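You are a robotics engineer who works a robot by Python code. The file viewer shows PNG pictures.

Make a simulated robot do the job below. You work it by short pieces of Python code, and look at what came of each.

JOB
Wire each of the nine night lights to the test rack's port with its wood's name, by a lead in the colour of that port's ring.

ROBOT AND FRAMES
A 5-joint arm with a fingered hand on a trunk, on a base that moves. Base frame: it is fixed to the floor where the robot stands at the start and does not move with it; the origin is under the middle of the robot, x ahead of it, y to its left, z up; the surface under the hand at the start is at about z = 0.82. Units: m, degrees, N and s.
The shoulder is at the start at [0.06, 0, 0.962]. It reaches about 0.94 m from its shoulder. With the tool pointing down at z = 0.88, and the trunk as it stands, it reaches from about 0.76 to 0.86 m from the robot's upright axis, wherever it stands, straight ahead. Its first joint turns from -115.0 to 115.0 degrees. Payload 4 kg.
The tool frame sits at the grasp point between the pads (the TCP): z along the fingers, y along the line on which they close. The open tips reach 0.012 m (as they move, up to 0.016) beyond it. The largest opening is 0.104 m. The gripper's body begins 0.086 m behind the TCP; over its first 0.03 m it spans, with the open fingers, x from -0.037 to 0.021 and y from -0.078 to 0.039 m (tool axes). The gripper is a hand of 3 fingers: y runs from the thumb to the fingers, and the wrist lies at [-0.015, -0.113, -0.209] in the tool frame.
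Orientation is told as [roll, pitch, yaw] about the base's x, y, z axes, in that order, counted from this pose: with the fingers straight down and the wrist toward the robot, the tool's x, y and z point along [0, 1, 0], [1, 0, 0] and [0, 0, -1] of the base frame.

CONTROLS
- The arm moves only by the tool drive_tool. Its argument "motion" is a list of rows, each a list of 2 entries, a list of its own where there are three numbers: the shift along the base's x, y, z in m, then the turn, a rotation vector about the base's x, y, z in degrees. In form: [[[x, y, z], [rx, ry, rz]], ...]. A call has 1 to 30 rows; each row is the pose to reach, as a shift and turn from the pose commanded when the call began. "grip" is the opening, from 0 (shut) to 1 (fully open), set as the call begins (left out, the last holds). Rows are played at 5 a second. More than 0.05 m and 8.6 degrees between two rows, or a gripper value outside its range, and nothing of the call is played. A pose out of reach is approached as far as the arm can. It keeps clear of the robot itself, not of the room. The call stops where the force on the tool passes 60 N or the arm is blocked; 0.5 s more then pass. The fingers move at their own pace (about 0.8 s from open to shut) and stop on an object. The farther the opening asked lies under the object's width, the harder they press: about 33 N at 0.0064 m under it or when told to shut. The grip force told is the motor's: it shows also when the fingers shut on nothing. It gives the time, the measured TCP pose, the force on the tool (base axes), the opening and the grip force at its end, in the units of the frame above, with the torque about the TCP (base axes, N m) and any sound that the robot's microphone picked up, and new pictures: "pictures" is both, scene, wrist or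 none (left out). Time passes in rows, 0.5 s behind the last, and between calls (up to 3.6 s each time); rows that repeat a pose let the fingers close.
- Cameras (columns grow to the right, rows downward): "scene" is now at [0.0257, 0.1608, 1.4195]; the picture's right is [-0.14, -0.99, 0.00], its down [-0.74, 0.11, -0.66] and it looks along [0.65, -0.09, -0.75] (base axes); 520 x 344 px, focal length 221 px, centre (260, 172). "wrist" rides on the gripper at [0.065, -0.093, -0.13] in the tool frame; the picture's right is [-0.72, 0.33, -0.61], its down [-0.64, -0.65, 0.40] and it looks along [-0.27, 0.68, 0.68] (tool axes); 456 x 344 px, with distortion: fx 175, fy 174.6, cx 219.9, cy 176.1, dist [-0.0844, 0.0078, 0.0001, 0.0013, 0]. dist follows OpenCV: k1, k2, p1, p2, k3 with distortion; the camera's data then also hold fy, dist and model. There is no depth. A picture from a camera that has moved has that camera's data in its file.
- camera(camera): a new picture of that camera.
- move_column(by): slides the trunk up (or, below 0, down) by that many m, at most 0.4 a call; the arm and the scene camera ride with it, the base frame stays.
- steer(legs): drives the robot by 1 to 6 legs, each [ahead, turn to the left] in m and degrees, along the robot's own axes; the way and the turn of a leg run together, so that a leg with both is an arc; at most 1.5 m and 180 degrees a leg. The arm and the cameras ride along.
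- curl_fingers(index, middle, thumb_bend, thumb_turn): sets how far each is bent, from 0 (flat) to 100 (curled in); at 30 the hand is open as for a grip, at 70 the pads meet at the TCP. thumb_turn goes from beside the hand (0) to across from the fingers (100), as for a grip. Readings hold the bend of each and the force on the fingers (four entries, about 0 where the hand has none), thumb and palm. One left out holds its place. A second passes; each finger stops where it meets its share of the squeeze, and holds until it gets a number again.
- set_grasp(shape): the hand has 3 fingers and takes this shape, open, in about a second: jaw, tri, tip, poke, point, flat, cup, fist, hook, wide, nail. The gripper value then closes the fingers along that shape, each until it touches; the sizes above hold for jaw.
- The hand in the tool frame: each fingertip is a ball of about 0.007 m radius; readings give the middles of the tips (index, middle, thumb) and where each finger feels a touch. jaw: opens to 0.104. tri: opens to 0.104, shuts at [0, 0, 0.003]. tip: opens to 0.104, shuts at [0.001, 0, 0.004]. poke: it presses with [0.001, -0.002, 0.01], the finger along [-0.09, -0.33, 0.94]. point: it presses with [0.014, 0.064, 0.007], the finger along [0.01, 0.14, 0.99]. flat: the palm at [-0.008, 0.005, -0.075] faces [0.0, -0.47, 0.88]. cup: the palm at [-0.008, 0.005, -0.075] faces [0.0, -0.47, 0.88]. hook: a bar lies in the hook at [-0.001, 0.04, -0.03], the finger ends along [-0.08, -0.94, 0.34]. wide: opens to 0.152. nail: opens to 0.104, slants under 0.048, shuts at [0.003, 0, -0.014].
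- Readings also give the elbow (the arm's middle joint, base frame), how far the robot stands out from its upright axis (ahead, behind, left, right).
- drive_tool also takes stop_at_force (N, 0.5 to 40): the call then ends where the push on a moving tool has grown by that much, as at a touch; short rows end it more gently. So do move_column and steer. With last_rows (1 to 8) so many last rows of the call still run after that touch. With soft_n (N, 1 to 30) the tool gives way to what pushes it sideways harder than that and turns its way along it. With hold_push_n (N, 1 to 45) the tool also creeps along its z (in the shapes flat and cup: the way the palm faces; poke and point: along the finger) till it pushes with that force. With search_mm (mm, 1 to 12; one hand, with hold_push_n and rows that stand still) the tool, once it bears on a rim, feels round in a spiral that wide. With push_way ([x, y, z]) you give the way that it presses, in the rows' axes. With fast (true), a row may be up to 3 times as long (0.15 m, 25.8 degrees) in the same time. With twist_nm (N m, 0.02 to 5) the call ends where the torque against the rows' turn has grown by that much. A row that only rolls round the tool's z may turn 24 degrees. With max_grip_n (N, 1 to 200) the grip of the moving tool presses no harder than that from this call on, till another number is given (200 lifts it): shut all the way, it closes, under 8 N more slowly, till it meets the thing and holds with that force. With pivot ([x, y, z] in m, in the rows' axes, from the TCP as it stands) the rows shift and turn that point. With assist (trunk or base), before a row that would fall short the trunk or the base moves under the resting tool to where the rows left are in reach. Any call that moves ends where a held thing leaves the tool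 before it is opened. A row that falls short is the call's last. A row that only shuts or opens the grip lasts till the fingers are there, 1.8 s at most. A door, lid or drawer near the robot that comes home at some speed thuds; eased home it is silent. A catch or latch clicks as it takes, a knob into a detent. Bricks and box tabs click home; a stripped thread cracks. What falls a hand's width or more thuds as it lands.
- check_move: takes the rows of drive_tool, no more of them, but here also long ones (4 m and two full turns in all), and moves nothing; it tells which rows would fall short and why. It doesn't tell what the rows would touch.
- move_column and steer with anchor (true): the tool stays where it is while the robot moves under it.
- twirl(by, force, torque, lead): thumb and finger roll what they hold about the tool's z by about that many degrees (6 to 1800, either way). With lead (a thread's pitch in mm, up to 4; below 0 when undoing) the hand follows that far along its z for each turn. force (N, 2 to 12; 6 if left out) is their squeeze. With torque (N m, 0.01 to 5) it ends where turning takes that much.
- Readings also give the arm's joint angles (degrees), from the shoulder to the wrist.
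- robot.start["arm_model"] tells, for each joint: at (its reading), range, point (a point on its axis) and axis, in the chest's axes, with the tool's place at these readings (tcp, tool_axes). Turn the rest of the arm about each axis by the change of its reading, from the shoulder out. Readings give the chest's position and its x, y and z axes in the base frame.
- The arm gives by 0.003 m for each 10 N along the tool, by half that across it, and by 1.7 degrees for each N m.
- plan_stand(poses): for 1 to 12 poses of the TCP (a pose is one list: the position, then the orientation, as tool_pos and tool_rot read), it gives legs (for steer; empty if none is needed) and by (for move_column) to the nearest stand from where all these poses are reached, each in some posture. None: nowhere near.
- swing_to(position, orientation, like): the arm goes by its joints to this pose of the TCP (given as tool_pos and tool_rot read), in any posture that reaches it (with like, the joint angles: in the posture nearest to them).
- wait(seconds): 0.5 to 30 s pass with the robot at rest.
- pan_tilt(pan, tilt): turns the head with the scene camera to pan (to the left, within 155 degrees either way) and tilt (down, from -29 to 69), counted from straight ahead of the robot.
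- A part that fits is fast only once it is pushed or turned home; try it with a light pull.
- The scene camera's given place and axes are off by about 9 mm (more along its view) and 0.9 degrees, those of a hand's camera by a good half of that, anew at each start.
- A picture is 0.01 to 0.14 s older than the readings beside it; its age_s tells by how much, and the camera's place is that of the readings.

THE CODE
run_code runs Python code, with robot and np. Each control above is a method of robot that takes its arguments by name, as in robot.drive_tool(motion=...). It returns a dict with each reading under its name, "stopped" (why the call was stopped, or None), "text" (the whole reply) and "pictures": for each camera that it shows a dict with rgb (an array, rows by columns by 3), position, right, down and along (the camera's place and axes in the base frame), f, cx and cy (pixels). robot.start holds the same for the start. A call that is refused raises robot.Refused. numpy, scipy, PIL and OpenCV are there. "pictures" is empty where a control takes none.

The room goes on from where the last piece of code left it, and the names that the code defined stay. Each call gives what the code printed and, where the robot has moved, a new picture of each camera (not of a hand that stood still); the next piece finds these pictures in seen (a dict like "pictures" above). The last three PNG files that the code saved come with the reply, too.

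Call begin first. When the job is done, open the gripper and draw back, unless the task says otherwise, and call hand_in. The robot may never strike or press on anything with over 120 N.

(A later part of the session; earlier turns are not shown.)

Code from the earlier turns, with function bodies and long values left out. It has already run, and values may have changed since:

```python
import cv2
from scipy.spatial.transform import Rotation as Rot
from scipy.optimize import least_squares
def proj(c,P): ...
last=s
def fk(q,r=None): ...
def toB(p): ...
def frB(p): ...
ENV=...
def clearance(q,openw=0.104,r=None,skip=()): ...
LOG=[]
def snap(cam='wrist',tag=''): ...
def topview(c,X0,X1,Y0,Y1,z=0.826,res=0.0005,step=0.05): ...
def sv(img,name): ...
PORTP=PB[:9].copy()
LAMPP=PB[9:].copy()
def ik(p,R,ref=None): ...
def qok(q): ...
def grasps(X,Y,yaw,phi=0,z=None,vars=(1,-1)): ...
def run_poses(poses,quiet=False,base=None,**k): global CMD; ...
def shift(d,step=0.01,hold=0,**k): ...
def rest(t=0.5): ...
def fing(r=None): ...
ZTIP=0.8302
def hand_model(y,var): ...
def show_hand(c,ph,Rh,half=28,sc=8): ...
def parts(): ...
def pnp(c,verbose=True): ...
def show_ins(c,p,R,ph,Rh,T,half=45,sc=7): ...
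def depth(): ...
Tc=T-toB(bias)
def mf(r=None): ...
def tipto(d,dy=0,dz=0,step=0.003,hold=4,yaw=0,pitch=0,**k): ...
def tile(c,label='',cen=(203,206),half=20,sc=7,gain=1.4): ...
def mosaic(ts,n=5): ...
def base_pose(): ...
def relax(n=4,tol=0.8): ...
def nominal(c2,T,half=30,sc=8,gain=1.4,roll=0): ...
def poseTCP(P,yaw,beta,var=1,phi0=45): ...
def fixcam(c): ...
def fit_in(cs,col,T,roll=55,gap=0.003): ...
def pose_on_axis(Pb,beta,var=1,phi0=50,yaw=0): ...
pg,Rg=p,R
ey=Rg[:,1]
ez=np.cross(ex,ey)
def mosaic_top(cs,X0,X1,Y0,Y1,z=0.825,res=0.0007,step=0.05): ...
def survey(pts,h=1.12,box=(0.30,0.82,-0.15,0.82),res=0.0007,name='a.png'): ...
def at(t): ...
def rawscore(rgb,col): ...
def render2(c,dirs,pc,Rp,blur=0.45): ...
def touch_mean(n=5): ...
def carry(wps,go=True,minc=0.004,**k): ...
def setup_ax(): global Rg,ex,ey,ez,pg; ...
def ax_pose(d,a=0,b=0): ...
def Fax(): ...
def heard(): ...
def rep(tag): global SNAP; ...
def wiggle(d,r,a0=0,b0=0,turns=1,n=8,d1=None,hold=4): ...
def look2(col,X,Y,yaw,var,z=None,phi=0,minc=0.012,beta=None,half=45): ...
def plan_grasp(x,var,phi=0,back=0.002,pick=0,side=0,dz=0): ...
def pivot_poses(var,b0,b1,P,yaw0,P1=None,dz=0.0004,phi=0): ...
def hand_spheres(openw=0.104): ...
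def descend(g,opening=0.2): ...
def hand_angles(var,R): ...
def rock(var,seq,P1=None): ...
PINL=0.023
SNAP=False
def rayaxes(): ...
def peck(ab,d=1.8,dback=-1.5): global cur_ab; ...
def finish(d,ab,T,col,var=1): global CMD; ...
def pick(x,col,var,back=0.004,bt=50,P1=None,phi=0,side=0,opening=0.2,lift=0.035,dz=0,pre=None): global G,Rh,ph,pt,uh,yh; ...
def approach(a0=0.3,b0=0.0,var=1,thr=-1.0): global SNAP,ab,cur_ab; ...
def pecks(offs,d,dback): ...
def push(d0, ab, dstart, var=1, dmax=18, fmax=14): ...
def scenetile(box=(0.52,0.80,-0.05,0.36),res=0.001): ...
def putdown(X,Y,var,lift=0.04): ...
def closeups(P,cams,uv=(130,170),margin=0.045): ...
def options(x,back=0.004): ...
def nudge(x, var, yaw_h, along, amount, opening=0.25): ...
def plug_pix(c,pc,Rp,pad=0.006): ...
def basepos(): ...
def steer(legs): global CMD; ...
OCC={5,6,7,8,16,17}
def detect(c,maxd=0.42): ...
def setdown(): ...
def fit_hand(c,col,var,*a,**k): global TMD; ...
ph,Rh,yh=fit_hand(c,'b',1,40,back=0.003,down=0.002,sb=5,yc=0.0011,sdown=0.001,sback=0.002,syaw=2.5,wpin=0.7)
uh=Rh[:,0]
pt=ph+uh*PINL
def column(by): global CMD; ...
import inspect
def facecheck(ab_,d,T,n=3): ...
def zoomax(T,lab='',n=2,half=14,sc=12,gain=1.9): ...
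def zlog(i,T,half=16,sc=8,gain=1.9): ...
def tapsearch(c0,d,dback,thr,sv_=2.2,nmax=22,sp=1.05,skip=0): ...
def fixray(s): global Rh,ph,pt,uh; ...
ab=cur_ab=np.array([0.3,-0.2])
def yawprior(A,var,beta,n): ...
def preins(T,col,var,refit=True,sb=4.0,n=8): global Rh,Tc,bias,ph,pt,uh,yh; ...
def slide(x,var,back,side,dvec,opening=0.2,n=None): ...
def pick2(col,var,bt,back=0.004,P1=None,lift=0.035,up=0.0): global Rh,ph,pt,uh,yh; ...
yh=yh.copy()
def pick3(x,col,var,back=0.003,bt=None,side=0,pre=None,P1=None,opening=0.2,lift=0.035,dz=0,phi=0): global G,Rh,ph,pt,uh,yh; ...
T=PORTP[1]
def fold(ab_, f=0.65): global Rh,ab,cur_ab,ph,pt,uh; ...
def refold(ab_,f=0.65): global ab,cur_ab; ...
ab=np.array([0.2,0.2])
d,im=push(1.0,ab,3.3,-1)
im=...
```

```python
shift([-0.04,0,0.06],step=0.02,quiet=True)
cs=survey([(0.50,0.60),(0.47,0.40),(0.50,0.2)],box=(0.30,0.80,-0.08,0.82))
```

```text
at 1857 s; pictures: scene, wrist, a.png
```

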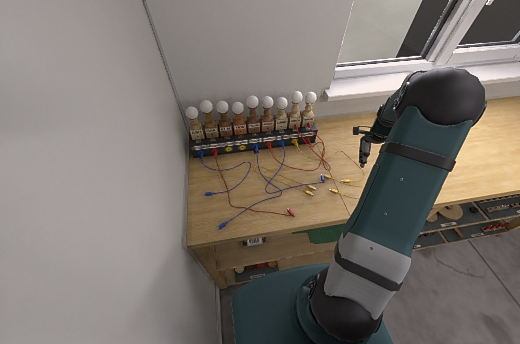

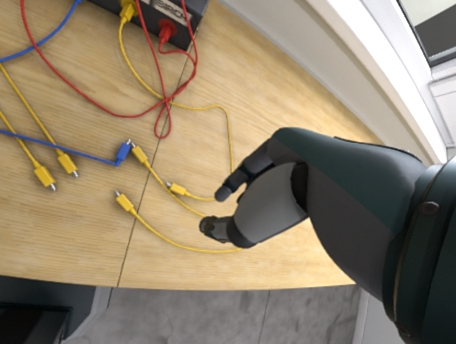

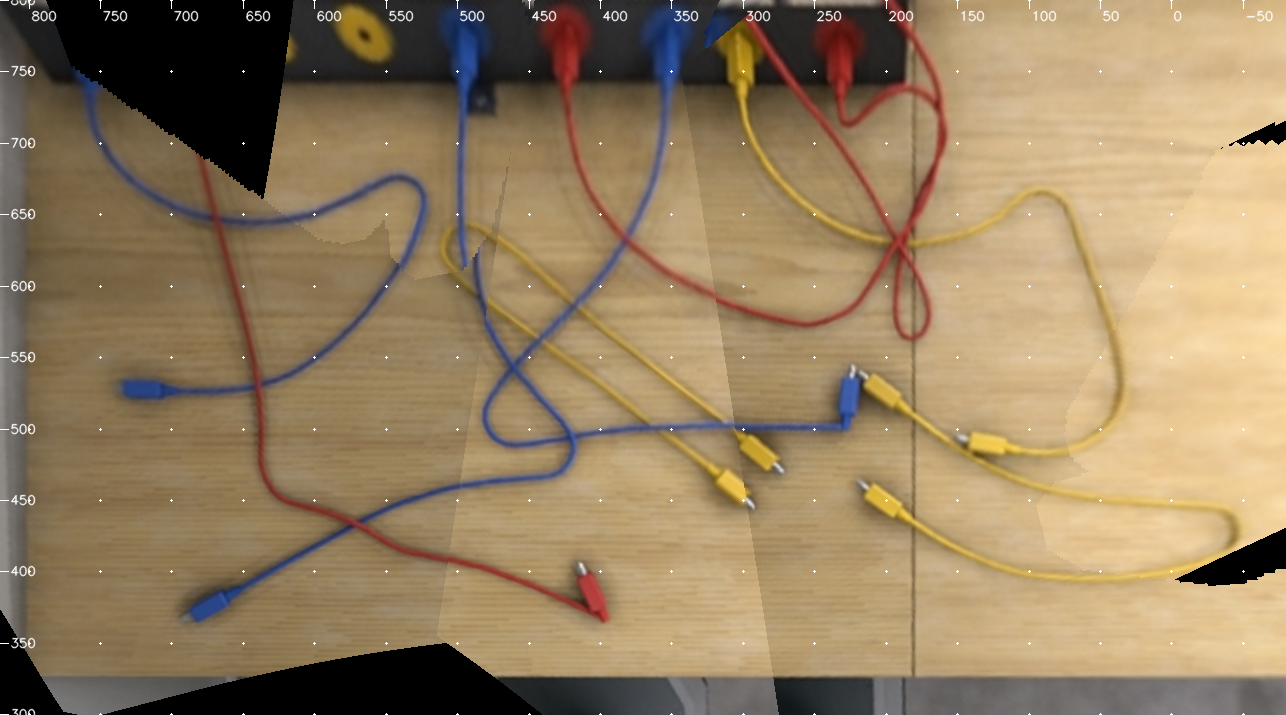

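```python
for nm,Tt in [('P2',PORTP[2]),('P3',PORTP[3])]+[('L%d'%i,LAMPP[i]) for i in range(7)]:
    for var in (1,-1):
        s=''
        for be in (25,35,45,55):
            try:
                P,R,phi=poseTCP(Tt-[0.017,0,0],0,be,var);cl=clearance(ik(P,R),0.014)
                s+=' | b%d phi %3.0f rk %4.1f lp %4.1f lf %3.0f'%(be,phi,cl['rack']*1000,cl['lamps']*1000,cl['left']*1000)
            except Exception as e: s+=' | b%d none'%be
        print(nm,'%+d'%var,s)
print(ENV)
```

```text
P2 +1  | b25 phi  44 rk  8.0 lp 27.6 lf 173 | b35 phi  49 rk  7.6 lp 52.6 lf 174 | b45 phi  56 rk  7.3 lp 52.5 lf 175 | b55 phi  65 rk  7.1 lp 51.5 lf 177
P2 -1  | b25 phi -33 rk  9.2 lp 49.4 lf 104 | b35 phi -33 rk  9.2 lp 55.2 lf 108 | b45 phi -34 rk  8.7 lp 56.5 lf 112 | b55 phi -37 rk  8.2 lp 55.7 lf 117
P3 +1  | b25 phi  42 rk  8.0 lp 27.6 lf 236 | b35 phi  46 rk  7.6 lp 52.6 lf 237 | b45 phi  52 rk  7.3 lp 52.8 lf 238 | b55 phi  60 rk  7.1 lp 51.8 lf 237
P3 -1  | b25 phi -35 rk  9.2 lp 49.7 lf 165 | b35 phi -36 rk  9.2 lp 55.6 lf 169 | b45 phi -38 rk  8.7 lp 56.0 lf 173 | b55 phi -42 rk  8.2 lp 55.1 lf 177
L0 +1  | b25 phi  48 rk  1.1 lp -5.1 lf  45 | b35 phi  55 rk -0.0 lp  7.6 lf  46 | b45 phi  63 rk -4.3 lp  7.3 lf  48 | b55 phi  74 rk -8.7 lp  7.1 lf  51
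L0 -1  | b25 none | b35 phi -28 rk  3.3 lp  9.2 lf -14 | b45 phi -28 rk  3.7 lp  8.7 lf  -9 | b55 phi -28 rk  3.9 lp  8.2 lf  -4
L1 +1  | b25 phi  46 rk  1.3 lp -5.1 lf 109 | b35 phi  52 rk  1.0 lp  7.6 lf 110 | b45 phi  59 rk -2.8 lp  7.3 lf 112 | b55 phi  69 rk -7.1 lp  7.1 lf 114
L1 -1  | b25 phi -32 rk  2.6 lp  9.2 lf  42 | b35 phi -31 rk  2.9 lp  9.2 lf  46 | b45 phi -31 rk  3.1 lp  8.6 lf  51 | b55 phi -33 rk  3.1 lp  8.2 lf  56
L2 +1  | b25 phi  44 rk  1.5 lp -5.1 lf 173 | b35 phi  49 rk  1.3 lp  7.6 lf 174 | b45 phi  56 rk -1.2 lp  7.3 lf 175 | b55 phi  65 rk -5.5 lp  7.1 lf 177
L2 -1  | b25 phi -34 rk  2.3 lp  9.2 lf 103 | b35 phi -34 rk  2.4 lp  9.2 lf 107 | b45 phi -35 rk  2.5 lp  8.6 lf 112 | b55 phi -38 rk  1.7 lp  8.2 lf 116
L3 +1  | b25 phi  42 rk  1.8 lp -5.1 lf 236 | b35 phi  46 rk  1.6 lp  7.6 lf 237 | b45 phi  52 rk  0.3 lp  7.3 lf 238 | b55 phi  60 rk -3.7 lp  7.1 lf 236
L3 -1  | b25 phi -35 rk  2.1 lp  9.1 lf 165 | b35 phi -36 rk  2.1 lp  9.1 lf 168 | b45 phi -39 rk  2.0 lp  8.6 lf 172 | b55 phi -42 rk -0.1 lp  8.2 lf 177
L4 +1  | b25 phi  40 rk  2.0 lp -5.1 lf 289 | b35 phi  44 rk  1.9 lp  7.6 lf 288 | b45 phi  48 rk  1.7 lp  7.3 lf 286 | b55 phi  55 rk -1.9 lp  7.1 lf 284
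L4 -1  | b25 phi -37 rk  1.8 lp  9.1 lf 227 | b35 phi -39 rk  1.7 lp  9.1 lf 229 | b45 phi -42 rk  1.5 lp  8.6 lf 233 | b55 phi -47 rk -1.8 lp  8.2 lf 238
L5 +1  | b25 phi  38 rk  2.3 lp -5.1 lf 303 | b35 phi  41 rk  2.3 lp  7.6 lf 303 | b45 phi  45 rk  2.1 lp  7.3 lf 302 | b55 phi  50 rk -0.0 lp  7.1 lf 302
L5 -1  | b25 phi -39 rk  1.5 lp  9.1 lf 288 | b35 phi -42 rk  1.3 lp  9.1 lf 288 | b45 phi -46 rk  0.2 lp  8.6 lf 288 | b55 phi -51 rk -3.4 lp  8.2 lf 289
L6 +1  | b25 phi  36 rk  2.5 lp -5.1 lf 312 | b35 phi  38 rk  2.6 lp  7.6 lf 311 | b45 phi  41 rk  2.6 lp  7.3 lf 310 | b55 phi  46 rk  1.9 lp  7.1 lf 310
L6 -1  | b25 phi -41 rk  1.3 lp  9.1 lf 303 | b35 phi -44 rk  1.0 lp  9.1 lf 303 | b45 phi -49 rk -1.2 lp  8.6 lf 302 | b55 phi -56 rk -5.0 lp  8.2 lf 303
{'table': ([0.305, -2, 0.0], [1.0, 0.82, 0.822]), 'left': ([-2, 0.806, 0], [2, 2, 3]), 'back': ([0.91, -3, 0], [2, 2, 3]), 'rack': ([0.7429, 0.185, 0.82], [0.9, 0.79, 0.906]), 'lamps': ([0.7756, 0.2, 0.9], [0.9, 0.77, 1.1]), 'sill': ([0.885, -2, 0.92], [1, 0.12, 1.0])}
at 1857 s; pictures: none, as the robot has not moved
```

```python
x,cs=look2('y',0.527,0.202,52,1,half=60);options(x)
```

```text
0.5256 0.2029 0.8280 yaw 52.1 pitch -2.2 roll -18.3 rms 0.078
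-8 [(1, 9, np.True_), (-1, -9, np.True_)]
0 [(1, 7, np.True_), (-1, -11, np.True_)]
8 [(1, 6, np.True_), (-1, -13, False)]
at 1860 s; pictures: scene, wrist, a.png
```

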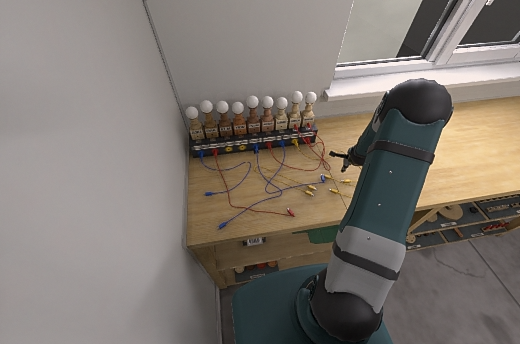

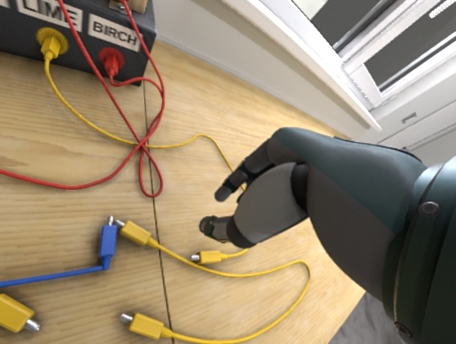

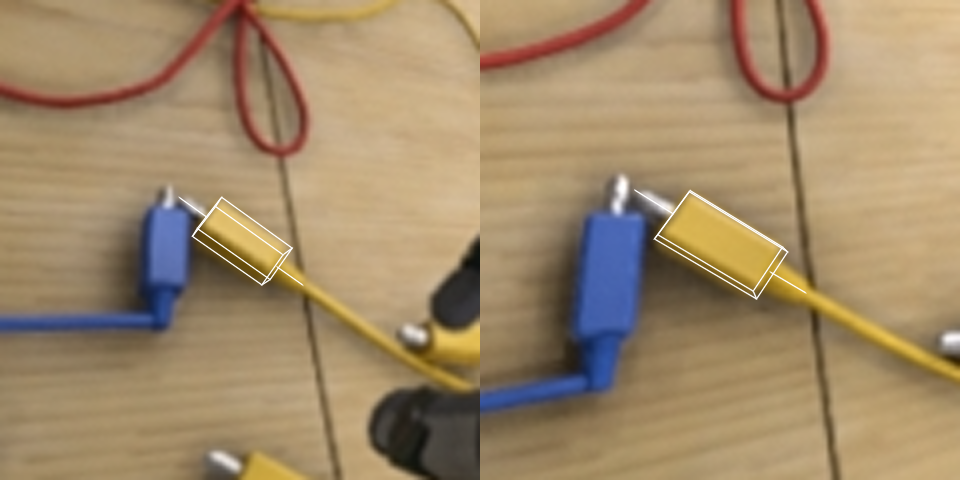

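```python
im=pick3(x,'y',1,back=0.0035,bt=44,P1=(0.526,0.192));sv(im,'a.png')
```

```text
grasp beta 7.1 [ 29.4  46.9 114.7 -19.2  11.6] {'table': 0.002, 'left': 0.336, 'back': 0.348, 'rack': 0.181, 'lamps': 0.216, 'sill': 0.332}
tips at [0.5249 0.1996 0.8277] target 0.5235 0.2002
  w 0.0239 gf 0.0 ff [0.1, 0.0, 0.0, 0.0, 1.2, 0.0] tips [0.0, 0.018, 0.0026] [0.0007, -0.0174, 0.0027] touch [None, None, [-0.006, -0.0199, 0.011]] F [-0.1  0.1  1.4] 
  w 0.0083 gf 5.0 ff [4.8, 0.0, 0.1, 0.0, 6.3, 0.1] tips [0.0009, 0.0122, 0.004] [-0.0004, -0.0116, 0.0033] touch [[0.0005, 0.0067, 0.0029], None, [-0.0005, -0.0068, 0.0046]] F [-0.8 -0.7  1.4] 
yaw 16.3 {'table': -0.0, 'left': 0.337, 'back': 0.353, 'rack': 0.186, 'lamps': 0.221, 'sill': 0.336} [ 31.9  55.  122.3 -52.3  58.1]
  w 0.0079 gf 5.2 ff [5.1, 0.1, 0.0, 0.0, 7.1, 0.0] tips [0.0009, 0.0122, 0.004] [0.001, -0.0104, 0.004] touch [[-0.0003, 0.0073, 0.0035], None, [0.0, -0.0058, 0.0049]] F [-1.   0.5  4. ] 
touch mm [[-0.1, 6.8, 4.0], [0.1, -5.1, 2.6]]
  w 0.0079 gf 12.0 ff [11.7, 0.0, 0.0, 0.0, 11.7, 0.0] tips [0.001, 0.0108, 0.0035] [0.0002, -0.0102, 0.0032] touch [[0.0001, 0.0066, 0.0044], None, [-0.0004, -0.0049, 0.0023]] F [-0.3 -0.1  0.7] 
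in hand: back 2.3 y 1.0 down 1.1 beta 31.6 yaw 4.7 roll -1.1 rms 0.062 pin tip [21.9 -0.8 17.5]
plug [ 0.5505  0.1995  0.8682 21.064  12.2497]
at 1874 s; pictures: scene, wrist, a.png
```

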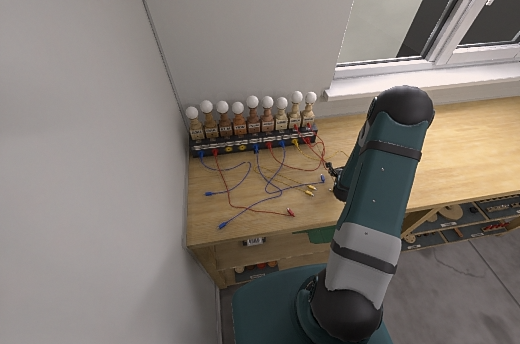

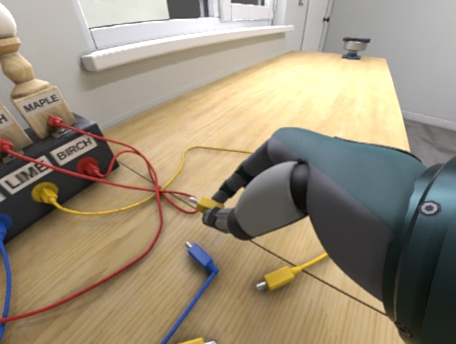

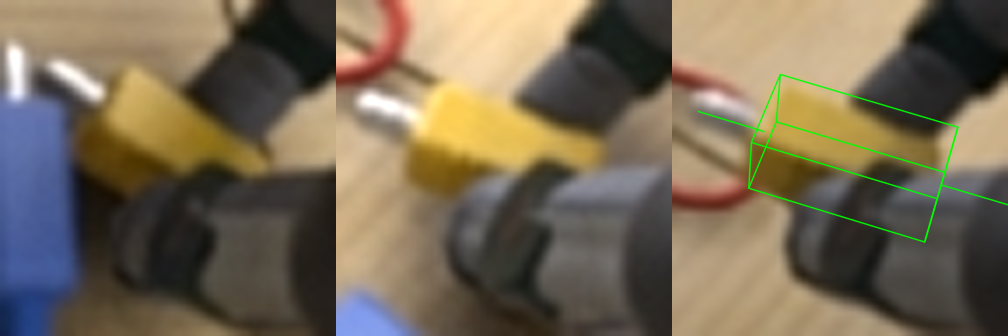

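```python
T=PORTP[2]
W=[[0.56,0.22,1.0,18,5],[0.60,0.40,1.10,15,0],[0.66,0.585,0.97,8,0],[T[0]-0.05,T[1],0.868,0,0],[T[0]-0.03,T[1],T[2],0,0]]
pl=carry(W,stop=2.5,quiet=True,minc=0.002);print(last['stopped']);fing();rest()
im=preins(T,'y',1);sv(im,'a.png')
```

```text
63 rows; end q [-12.7  55.8  86.6  15.2 128.8] {'table': 0.017, 'left': 0.175, 'back': 0.212, 'rack': 0.047, 'lamps': 0.078, 'sill': 0.35}
None
  w 0.008 gf 11.7 ff [11.2, 0.0, 0.1, 0.0, 11.1, 0.0] tips [0.0023, 0.0112, 0.0043] [0.0001, -0.0104, 0.0027] touch [[0.0011, 0.0068, 0.0029], None, [0.0013, -0.0056, 0.0027]] F [-0.5 -0.5  0. ] 
touch mm [[1.0, 6.9, 4.1], [1.0, -5.0, 3.2]]
pnp [10, 2, 11, 3, 12] shift mm [-0.1142 -0.5527  0.2325] deg [-0.0109  0.0333  0.0404] res px 0.17
yaw prior 4.0
in hand: back 3.5 y 0.9 down 1.1 beta 31.5 yaw 3.9 roll -1.8 rms 0.058 pin tip [23.  -0.7 18.1]
tip-target mm [-29.   -0.9  -1.1] axis [ 1.    -0.007 -0.008]
at 1910 s; pictures: scene, wrist, a.png
```

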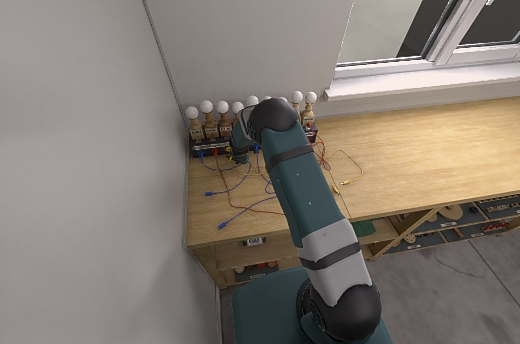

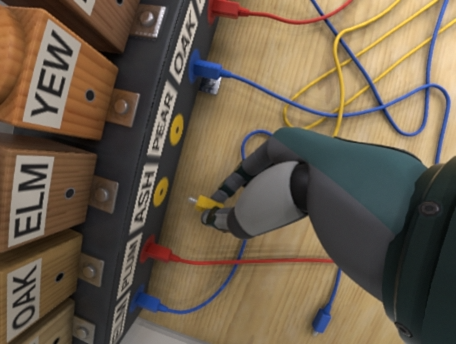

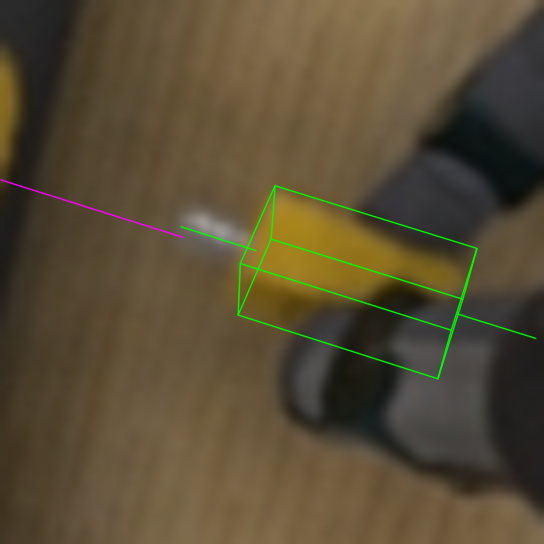

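```python
d,im=approach(0.6,0.6,1);sv(im,'a.png');print(d)
F=pecks([(1.6,0),(-1.6,0),(0,1.6),(0,-1.6)],d+0.3,d-3)
```

```text
d-3.0 F [0.2 0.2 0. ] at [-2.3  1.9  1.4] gf 11.7 idx [ 2.3 11.2  4.3] th [  0.1 -10.4   2.7]  
d-1.5 F [-0.1  0.2  0.2] at [-1.1  2.1  1.2] gf 12.0 idx [ 1.1 11.7  4.5] th [ 0.8 -9.5  3.1]  
d0.0 F [ 0.2  0.2 -0.2] at [0.8 2.8 0.8] gf 12.2 idx [ 0.7 10.6  3.7] th [ 0.8 -9.5  3.1]  
d1.0 F [-0.2  0.6  0.5] at [1.3 2.  1.2] gf 12.0 idx [ 2.3 11.   3.4] th [ 0.8 -9.5  3.1]  
d2.0 F [-2.1  0.5  0.6] at [2.2 1.8 0.7] gf 11.9 idx [ 1.3 10.9  3.9] th [-0.7 -9.4  3. ]  
2
peck (1.6, 0) F [-2.  -0.1  0.7] at [2.3 3.3 1.3] gf 12.4 idx [ 1.7 11.1  3.9] th [-0.7 -9.4  3. ]  
peck (-1.6, 0) F [-3.8  0.  -0. ] at [-0.4 -0.5  1. ] gf 12.6 idx [ 0.8 10.6  3.1] th [-0.7 -9.4  3. ]  
peck (0, 1.6) F [-2.6  0.2 -0.1] at [1.  1.1 2.2] gf 11.5 idx [ 0.8 10.6  3.1] th [  1.  -10.8   3.5]  
peck (0, -1.6) F [-2.1  0.7  0.6] at [ 1.4  1.7 -0.6] gf 12.2 idx [ 0.8 10.6  3.1] th [ 0.2 -9.9  2.5]
at 1928 s; pictures: scene, wrist, a.png
```

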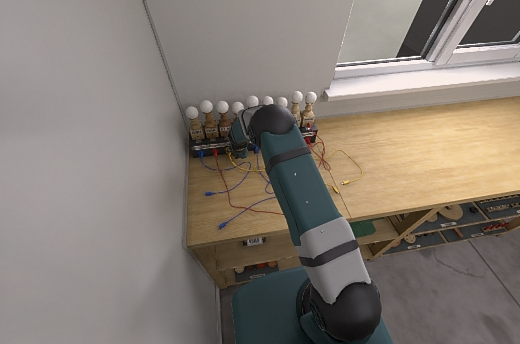

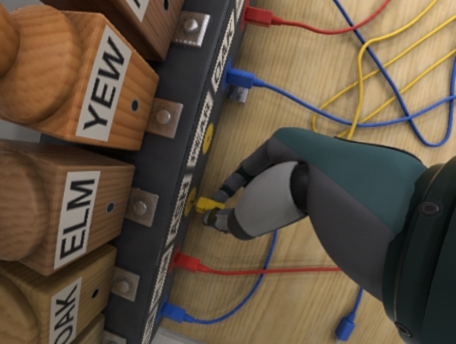

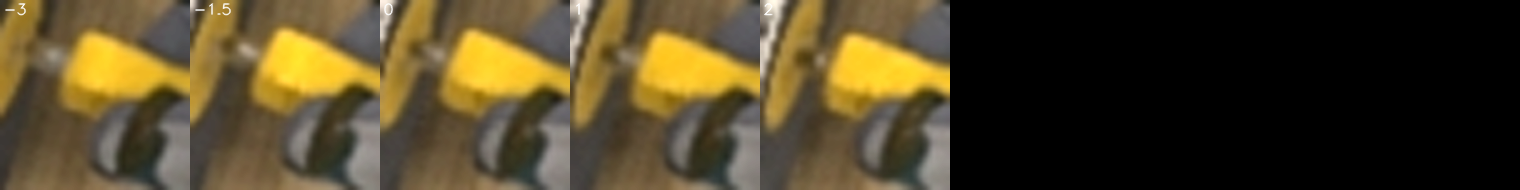

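```python
ab=np.array([1.7,1.9]);F=peck(ab,d=2.3,dback=-1.5);rep('p')
if F[0]>-2.9:
    d,im=push(0.0,ab,2.3,1);sv(im,'a.png');print(d,SNAP)
    if SNAP: im=finish(d+1.2,ab,T,'y',1);sv(im,'b.png');OCC.add(2)
```

```text
p F [-1.2  0.  -0.4] at [3.  1.9 2.2] gf 11.7 idx [1.7 8.3 3.1] th [ 0.5 -9.8  2.2]  
d3.3 F [-1.4  0.4 -0.5] at [3.7 2.7 1.2] gf 12.8 idx [1.  9.8 2.7] th [ 0.1 -7.6  2.5]  
d4.3 F [-3.1  1.5  0. ] at [4.3 2.6 1.3] gf 12.8 idx [1.8 9.3 3.2] th [ 1.1 -8.2  2.7]  
d5.3 F [-3.2  0.3 -0.4] at [4.8 3.4 1.9] gf 17.7 idx [0.9 9.2 3.3] th [ 0.4 -7.7  3.6]  
d6.3 F [-3.7  1.2 -0.7] at [5.3 3.4 2. ] gf 18.4 idx [0.9 9.2 3.3] th [ 0.4 -7.7  3.6]  
d7.3 F [-3.6  1.  -0.3] at [6.3 3.2 1.6] gf 24.1 idx [0.9 9.2 3.3] th [ 0.4 -7.7  3.6]  
d8.3 F [-3.9  0.5 -0.2] at [6.9 2.5 1.6] gf 24.2 idx [0.9 9.2 3.3] th [ 1.5 -8.   1.7]  
d9.3 F [-6.   0.7 -0.9] at [6.7 3.5 1.8] gf 31.2 idx [0.9 9.2 3.3] th [-0.3 -7.7  2. ]  
d10.3 F [-6.7  0.1 -0.8] at [8.4 2.9 2.2] gf 30.6 idx [0.9 9.2 3.3] th [-0.1 -7.5  2.4]  
d11.3 F [-5.9 -0.1 -0.6] at [9.7 4.  1.2] gf 31.2 idx [0.9 9.2 3.3] th [-0.1 -7.5  2.4]  
d12.3 F [-5.6  0.9 -1. ] at [10.   2.8  1.6] gf 31.2 idx [0.9 9.2 3.3] th [-0.1 -7.5  2.4] heard: snap 
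12.3 True
home F [-7.9  0.7 -0.9] at [11.6  2.7  1.7] gf 30.9 idx [0.9 9.2 3.3] th [-0.1 -7.5  2.4]  
pull 9.0 F [ 2.2 -0.4 -0.9] at [10.3  3.2  2.6] gf 30.7 idx [0.9 9.2 3.3] th [ 1.1 -8.1  2.1]  
neutral F [ 1.3 -0.1 -0.5] at [10.8  2.6  2.2] gf 30.8 idx [0.9 9.2 3.3] th [ 1.1 -8.1  2.1]  
  w 0.0228 gf 0.1 ff [0.0, 0.0, 0.1, 0.0, 0.1, 0.1] tips [-0.0005, 0.017, 0.0044] [-0.0004, -0.0185, 0.0032] touch None F [-0.3  0.7 -0.5] 
seated: gap 0.9 mm  dY 0.3 dZ 0.5 yaw -1.4 pitch 2.2 roll 33.3 rms 0.064
at 1980 s; pictures: scene, wrist, a.png, b.png
```

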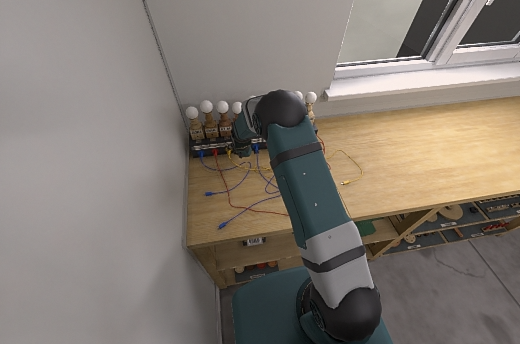

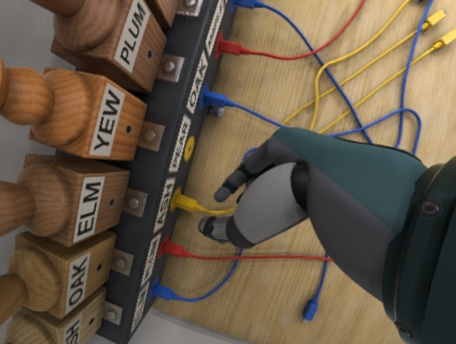

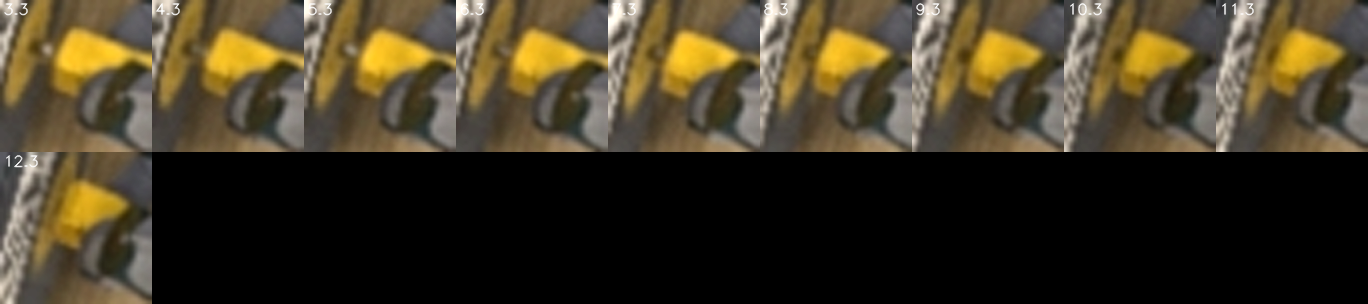

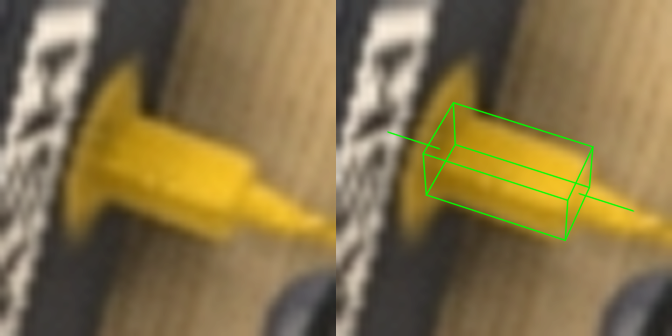

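```python
shift([-0.04,0,0.06],step=0.02,quiet=True)
cs=survey([(0.55,0.55),(0.50,0.36),(0.50,0.18)],box=(0.30,0.80,-0.02,0.80))
```

```text
at 1990 s; pictures: scene, wrist, a.png
```

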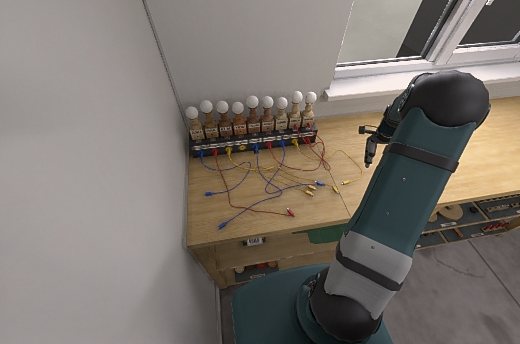

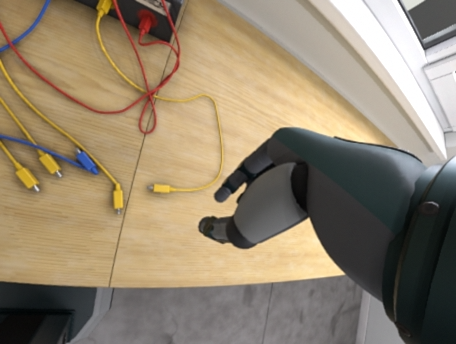

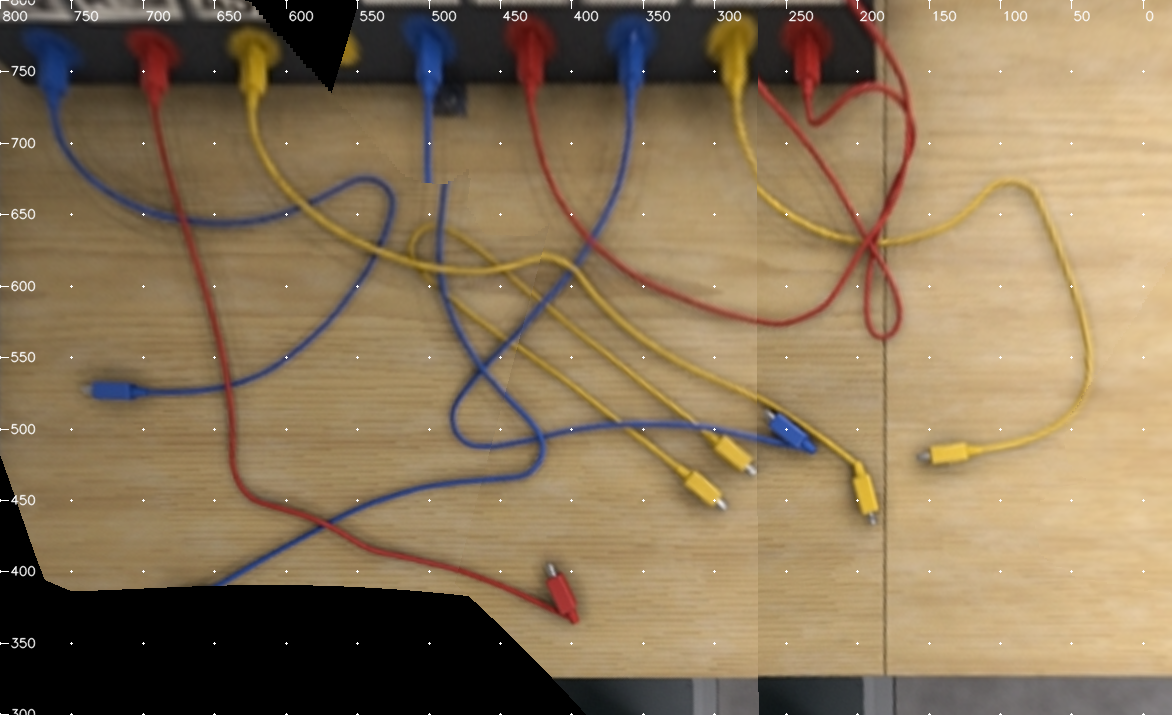

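```python
import copy
ENV0=copy.deepcopy(ENV)
def whatif(Tt,be,var,dX,dY):
    global ENV
    s=np.array([-dX,-dY,0]);ENV={k:(list(np.array(v[0])+s),list(np.array(v[1])+s)) for k,v in ENV0.items()}
    try:
        P,R,phi=poseTCP(Tt+s-[0.017,0,0],0,be,var);q=ik(P,R);cl=clearance(q,0.024)
        o='b%d phi %3.0f rk %4.1f lp %4.1f lf %3.0f ok%d'%(be,phi,clearance(q,0.014)['rack']*1000,cl['lamps']*1000,cl['left']*1000,qok(q))
    except Exception as e: o='b%d none'%be
    ENV=copy.deepcopy(ENV0);return o
for dY in (0,-0.1,-0.2,-0.3):
    print('L0',dY,' | '.join(whatif(LAMPP[0],be,-1,0,dY) for be in (40,48,55,62)))
print(hand_spheres(0.02).round(3))
for X,Y,yw in [(0.454,0.194,-163),(0.498,0.249,55),(0.483,0.137,93)]:
    for g in grasps(X,Y,yw,0,z=ZTIP): print(X,Y,yw,g['var'],round(g['beta']),None if g['q'] is None else g['q'].round(1),g['ok'])
```

```text
L0 0 b40 phi -28 rk  3.4 lp  8.9 lf -12 ok1 | b48 phi -28 rk  3.7 lp  8.5 lf  -7 ok1 | b55 phi -28 rk  3.9 lp  8.2 lf  -4 ok1 | b62 phi -30 rk  3.4 lp  7.9 lf  -0 ok1
L0 -0.1 b40 none | b48 phi -21 rk  4.8 lp  8.5 lf  -0 ok1 | b55 phi -21 rk  5.3 lp  8.2 lf   4 ok1 | b62 phi -20 rk  5.6 lp  7.9 lf   7 ok1
L0 -0.2 b40 none | b48 none | b55 none | b62 phi  -9 rk  7.8 lp  7.9 lf  15 ok1
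L0 -0.3 b40 none | b48 none | b55 none | b62 none
[[ 0.001  0.016  0.004  0.007]
 [ 0.003  0.026 -0.015  0.008]
 [ 0.007  0.034 -0.04   0.011]
 [ 0.012  0.027 -0.082  0.013]
 [-0.014  0.027 -0.082  0.013]
 [-0.014  0.03  -0.035  0.011]
 [-0.011  0.006 -0.032  0.009]
 [ 0.001 -0.016  0.003  0.008]
 [ 0.    -0.028 -0.02   0.009]
 [ 0.    -0.04  -0.05   0.014]
 [ 0.    -0.045 -0.085  0.022]
 [-0.008  0.008 -0.098  0.03 ]
 [-0.008 -0.045 -0.11   0.032]
 [-0.015 -0.071 -0.153  0.045]
 [-0.015 -0.113 -0.209  0.055]
 [ 0.062 -0.093 -0.13   0.022]]
0.454 0.194 -163 1 55 None False
0.454 0.194 -163 -1 -36 [ 36.   50.  132.2 -51.8  50.2] True
0.498 0.249 55 1 8 [ 26.   44.3 123.  -25.   12.4] True
0.498 0.249 55 -1 -12 [  20.2   69.7   61.9   87.  -160.4] True
0.483 0.137 93 1 -32 [ 33.3  48.3 120.  -36.  -46.6] True
0.483 0.137 93 -1 38 None False
at 1990 s; pictures: none, as the robot has not moved
```

```python
s=LOG[298]['state'];print(s['tool_rot'],s['joint angles'],s['robot x, y, heading'],s['chest position'])
ja=np.array(s['joint angles']);q=ja[[0,1,3,5,6]]
print(clearance(q,0.014,r=s));p,R,_=fk(q,s);print(toB(p),toB(R.T).round(2))
S=hand_spheres(0.014);P=toB(S[:,:3]@R.T+p);print((P[:,1]+S[:,3]).round(3))
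```

```text
[42.8, 63.8, -108.9] [-22.5, 42.6, 0.0, 81.2, 0.0, 19.2, 150.2] [0.1115, 0.4239, -15.8] [0.1081, 0.4249, 0.9608]
{'table': 0.0017022377029721862, 'left': 0.053066711148074715, 'back': 0.17431462492556826, 'rack': 0.007214624925568243, 'lamps': 0.05129688948877534, 'sill': 0.5538182017863457}
[0.7246 0.7382 0.8545] [[ 0.71 -0.64  0.3 ]
 [-0.02 -0.44 -0.9 ]
 [ 0.71  0.63 -0.32]]
[0.741 0.724 0.705 0.68  0.697 0.723 0.731 0.753 0.746 0.738 0.726 0.708 0.726 0.728 0.721 0.68 ]
at 1990 s; pictures: none, as the robot has not moved
```

```python
cand=[]
for i,c in enumerate(LOG):
    if c['rgb'].shape[1]!=456: continue
    P=toB(np.array(c['position']))
    uv=proj(c,frB(np.array([[0.6,0.81,0.822],[0.72,0.81,0.822]])))
    d=(frB([0.66,0.81,0.822])-np.array(c['position']))@np.array(c['along'])
    if d>0.05 and P[1]>0.5 and (uv[:,0]>5).all() and (uv[:,0]<450).all() and (uv[:,1]>5).all() and (uv[:,1]<340).all(): cand.append((i,P.round(3)))
print(len(cand));print([(i,list(p)) for i,p in cand[::3]])
```

```text
58
[(271, [np.float64(0.627), np.float64(0.554), np.float64(1.059)]), (274, [np.float64(0.465), np.float64(0.72), np.float64(0.962)]), (277, [np.float64(0.441), np.float64(0.682), np.float64(1.013)]), (280, [np.float64(0.469), np.float64(0.689), np.float64(0.966)]), (283, [np.float64(0.663), np.float64(0.659), np.float64(0.997)]), (286, [np.float64(0.668), np.float64(0.659), np.float64(0.997)]), (289, [np.float64(0.671), np.float64(0.658), np.float64(0.996)]), (292, [np.float64(0.674), np.float64(0.659), np.float64(0.995)]), (295, [np.float64(0.676), np.float64(0.659), np.float64(0.997)]), (298, [np.float64(0.679), np.float64(0.659), np.float64(0.997)]), (304, [np.float64(0.285), np.float64(0.642), np.float64(1.015)]), (307, [np.float64(0.349), np.float64(0.675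), np.float64(1.004)]), (310, [np.float64(0.31), np.float64(0.662), np.float64(1.0)]), (435, [np.float64(0.571), np.float64(0.624), np.float64(0.933)]), (438, [np.float64(0.574), np.float64(0.625), np.float64(0.933)]), (441, [np.float64(0.585), np.float64(0.62), np.float64(0.941)]), (444, [np.float64(0.586), np.float64(0.621), np.float64(0.942)]), (447, [np.float64(0.59), np.float64(0.62), np.float64(0.942)]), (450, [np.float64(0.592), np.float64(0.621), np.float64(0.942)]), (477, [np.float64(0.521), np.float64(0.55), np.float64(1.118)])]
at 1990 s; pictures: none, as the robot has not moved
```

```python
ims=[topview(LOG[i],0.50,0.76,0.76,0.92,z=0.822,res=0.0005,step=0.02) for i in (274,286,435,477)]
sv(np.clip(np.hstack(ims).astype(float)*1.3,0,255).astype(np.uint8),'a.png')
sv(np.hstack([cv2.resize(LOG[i]['rgb'],None,fx=1.5,fy=1.5) for i in (274,286)]),'b.png')
```

```text
at 1990 s; pictures: a.png, b.png
```

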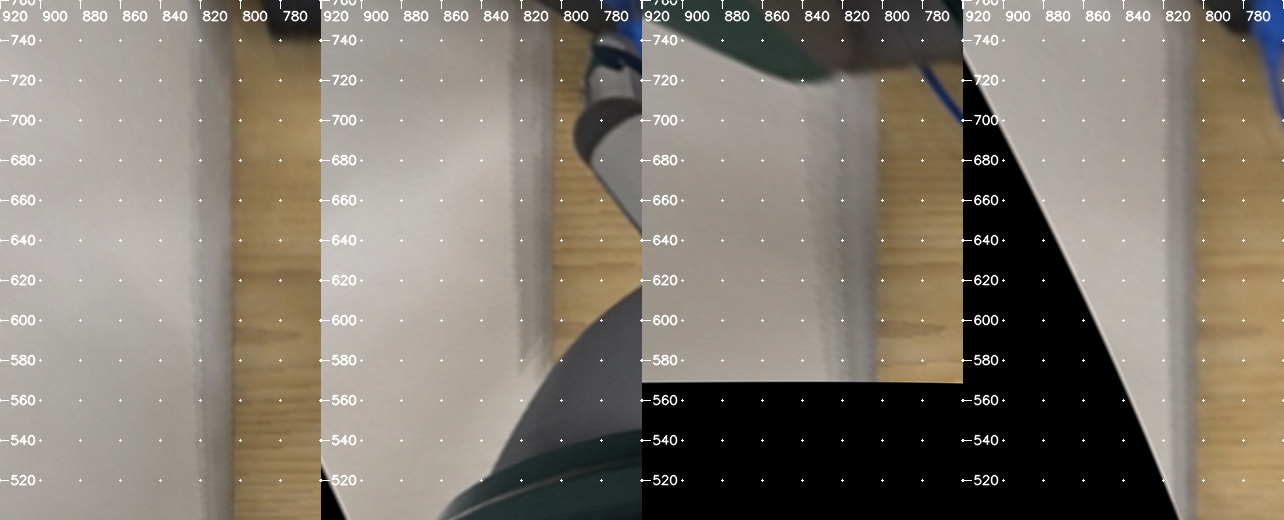

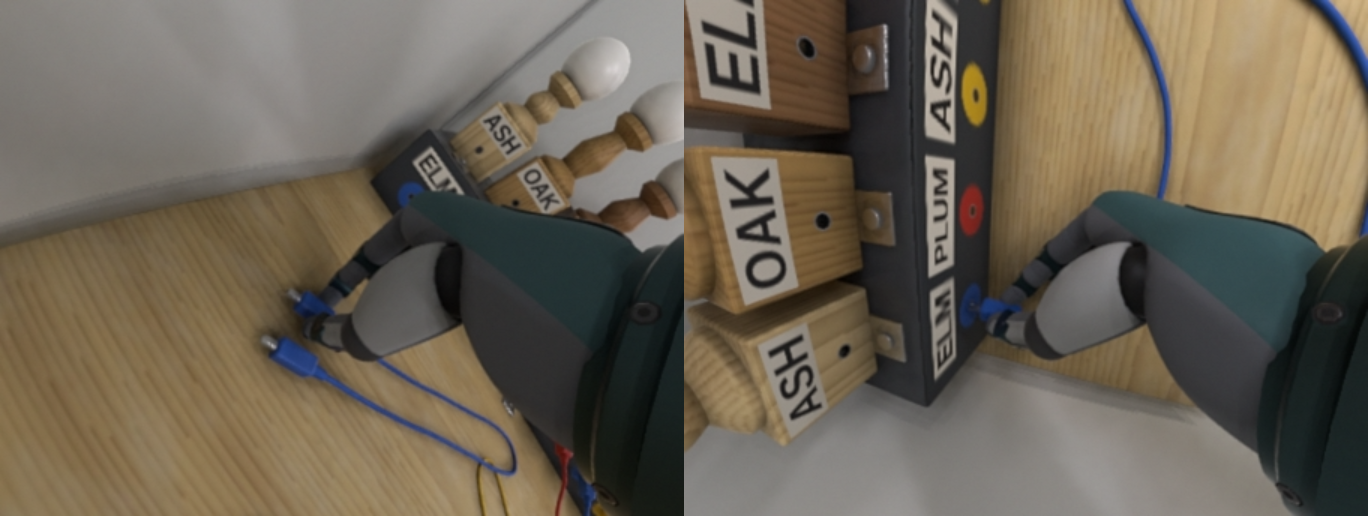

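```python
def ray(c,uv):
    P0=np.array(c['position']);f=lambda v:(proj(c,P0+np.array(c['along'])+v[0]*np.array(c['right'])+v[1]*np.array(c['down']))[0]-uv)
    v=least_squares(f,[0,0]).x;d=np.array(c['along'])+v[0]*np.array(c['right'])+v[1]*np.array(c['down']);return toB(P0),toB(d)
for uv in [(560/1.5,33/1.5),(480/1.5,103/1.5)]:
    o,d=ray(LOG[274],np.array(uv));print(o.round(3),[(X,round(o[1]+d[1]/d[0]*(X-o[0]),3)) for X in (0.88,0.91,0.94)])
c=snap('scene')
for uv in [(150,25),(172,85)]:
    o,d=ray(c,np.array(uv,float));print(o.round(3),[(X,round(o[1]+d[1]/d[0]*(X-o[0]),3)) for X in (0.88,0.91,0.94)])
sv(tile(c,cen=(165,60),half=60,sc=5),'a.png')
```

```text
[0.465 0.72  0.962] [(0.88, np.float64(0.801)), (0.91, np.float64(0.806)), (0.94, np.float64(0.812))]
[0.465 0.72  0.962] [(0.88, np.float64(0.797)), (0.91, np.float64(0.803)), (0.94, np.float64(0.808))]
[-0.002  0.597  1.614] [(0.88, np.float64(0.823)), (0.91, np.float64(0.831)), (0.94, np.float64(0.839))]
[-0.002  0.597  1.614] [(0.88, np.float64(0.818)), (0.91, np.float64(0.826)), (0.94, np.float64(0.833))]
at 1990 s; pictures: a.png
```

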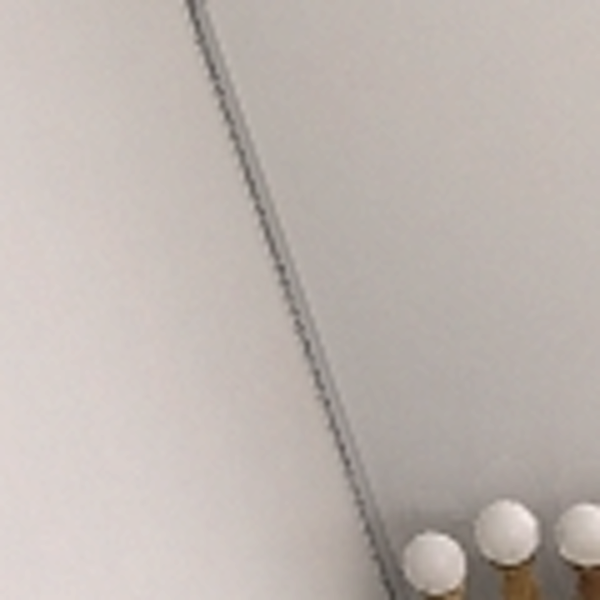

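```python
x,cs=look2('y',0.483,0.137,93,1,half=50);options(x)
```

```text
0.4827 0.1357 0.8264 yaw 97.6 pitch -0.3 roll -6.6 rms 0.114
-8 [(1, -45, np.True_), (-1, 39, False)]
0 [(1, -39, np.True_), (-1, 48, False)]
8 [(1, -31, np.True_), (-1, 55, False)]
at 1994 s; pictures: scene, wrist, a.png
```

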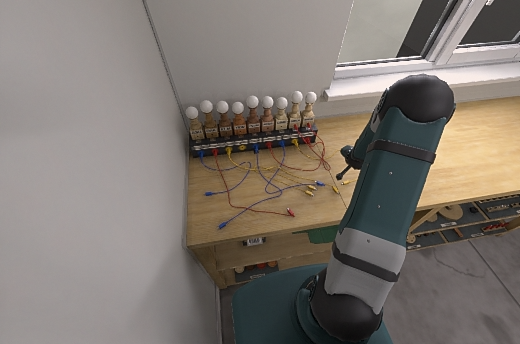

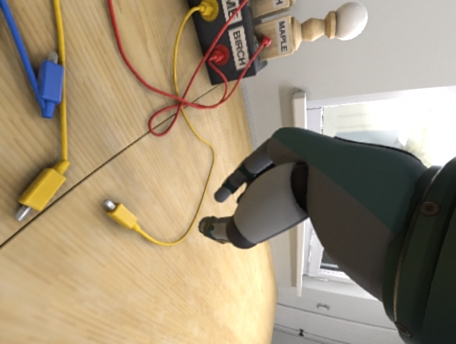

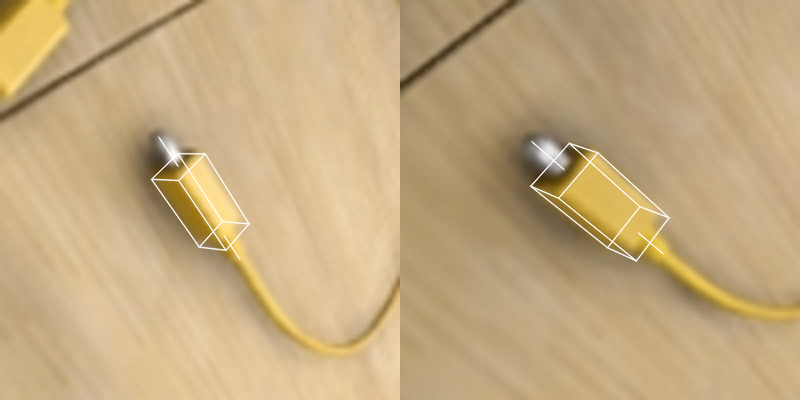

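```python
src=inspect.getsource(pick3).replace("dz=0,phi=0):","dz=0,phi=0,up=0.0006):").replace("rock(var,[bt],P1=None if P1 is None else frB([P1[0],P1[1],h]))","rock(var,[bt],P1=(base_pose()[0]+base_pose()[1]@TIP)+[0,0,up] if P1 is None else frB([P1[0],P1[1],h+up]))").replace("be=bt-5*np.sign(bt-be)","be=bt-8*np.sign(bt-be)")
exec(src);PICK3SRC=src
im=pick3(x,'y',1,back=0.0035,bt=50);sv(im,'a.png')
```

```text
grasp beta -39.2 [ 33.2  50.  121.3 -43.  -53.5] {'table': 0.001, 'left': 0.342, 'back': 0.387, 'rack': 0.22, 'lamps': 0.257, 'sill': 0.368}
tips at [0.4839 0.1321 0.8287] target 0.4832 0.1322
  w 0.023 gf 0.1 ff [0.0, 0.0, 0.0, 0.1, 0.5, 0.0] tips [-0.0005, 0.017, 0.0044] [-0.0004, -0.0185, 0.0032] touch [None, None, [0.0039, -0.0215, 0.0118]] F [-0.5 -0.6  0.5] 
  w 0.0086 gf 3.0 ff [4.7, 0.0, 0.0, 0.0, 3.3, 0.0] tips [0.001, 0.0112, 0.0039] [0.0001, -0.013, 0.0025] touch [[0.0009, 0.008, 0.0059], None, [-0.0003, -0.0065, 0.0026]] F [-0.3 -0.9  0.2] 
yaw 5.6 {'table': -0.0, 'left': 0.341, 'back': 0.379, 'rack': 0.214, 'lamps': 0.248, 'sill': 0.356} [ 39.8  57.7 123.5 -60.3  63.2]
  w 0.0096 gf 3.1 ff [1.6, 0.0, 0.0, 0.0, 1.5, 0.1] tips [0.0006, 0.01, 0.004] [0.0014, -0.0093, 0.0015] touch [[0.0006, 0.0057, 0.0029], None, [0.0009, -0.0065, 0.0029]] F [-0.5 -0.   0.3] 
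touch mm [[-0.1, 5.3, 3.4], [0.0, -7.1, 3.2]]
  w 0.0059 gf 5.7 ff [4.4, 0.0, 0.0, 0.1, 4.4, 0.0] tips [0.0012, 0.0091, 0.0041] [-0.0003, -0.0096, 0.0022] touch [[-0.0002, 0.0053, 0.0035], None, [0.0005, -0.0072, 0.003]] F [ 0.6 -0.1  0.6] 
in hand: back 4.6 y -1.1 down 3.2 beta 45.1 yaw 3.4 roll -1.2 rms 0.074 pin tip [18.2 -2.4 25.1]
plug [0.5112 0.1369 0.8643 8.9576 4.8596]
at 2011 s; pictures: scene, wrist, a.png
```

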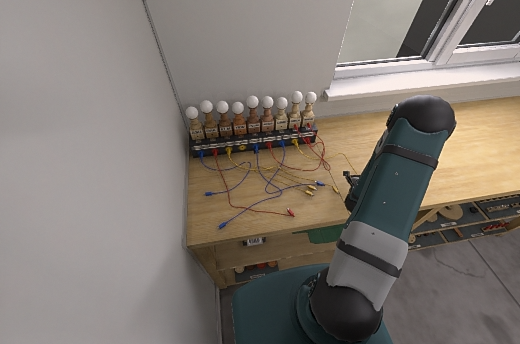

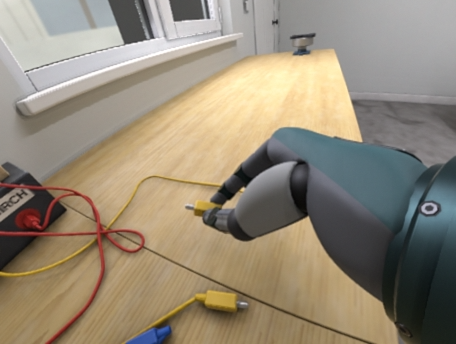

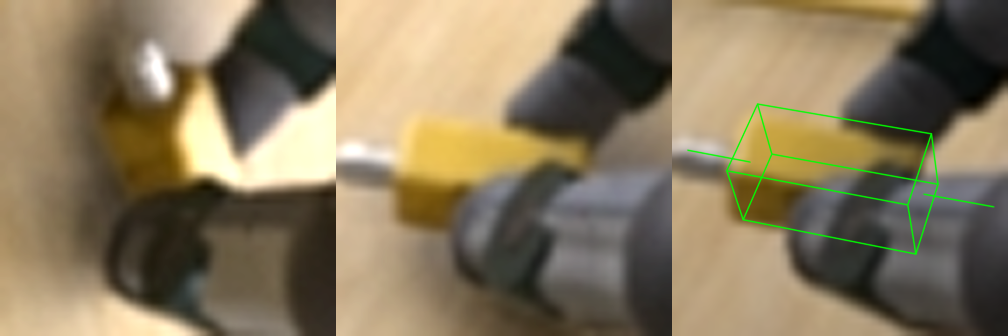

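```python
yh=yh.copy();yh[3]=42
putdown(0.49,0.13,1)
x,cs=look2('y',0.494,0.131,15,1,half=50,beta=40);options(x)
```

```text
put down yaw 9.8
0.4927 0.1361 0.8261 yaw 48.0 pitch 1.3 roll -18.2 rms 0.084
-8 [(1, 5, np.True_), (-1, -7, np.True_)]
0 [(1, 5, np.True_), (-1, -8, np.True_)]
8 [(1, 4, np.True_), (-1, -10, False)]
at 2021 s; pictures: scene, wrist, a.png
```

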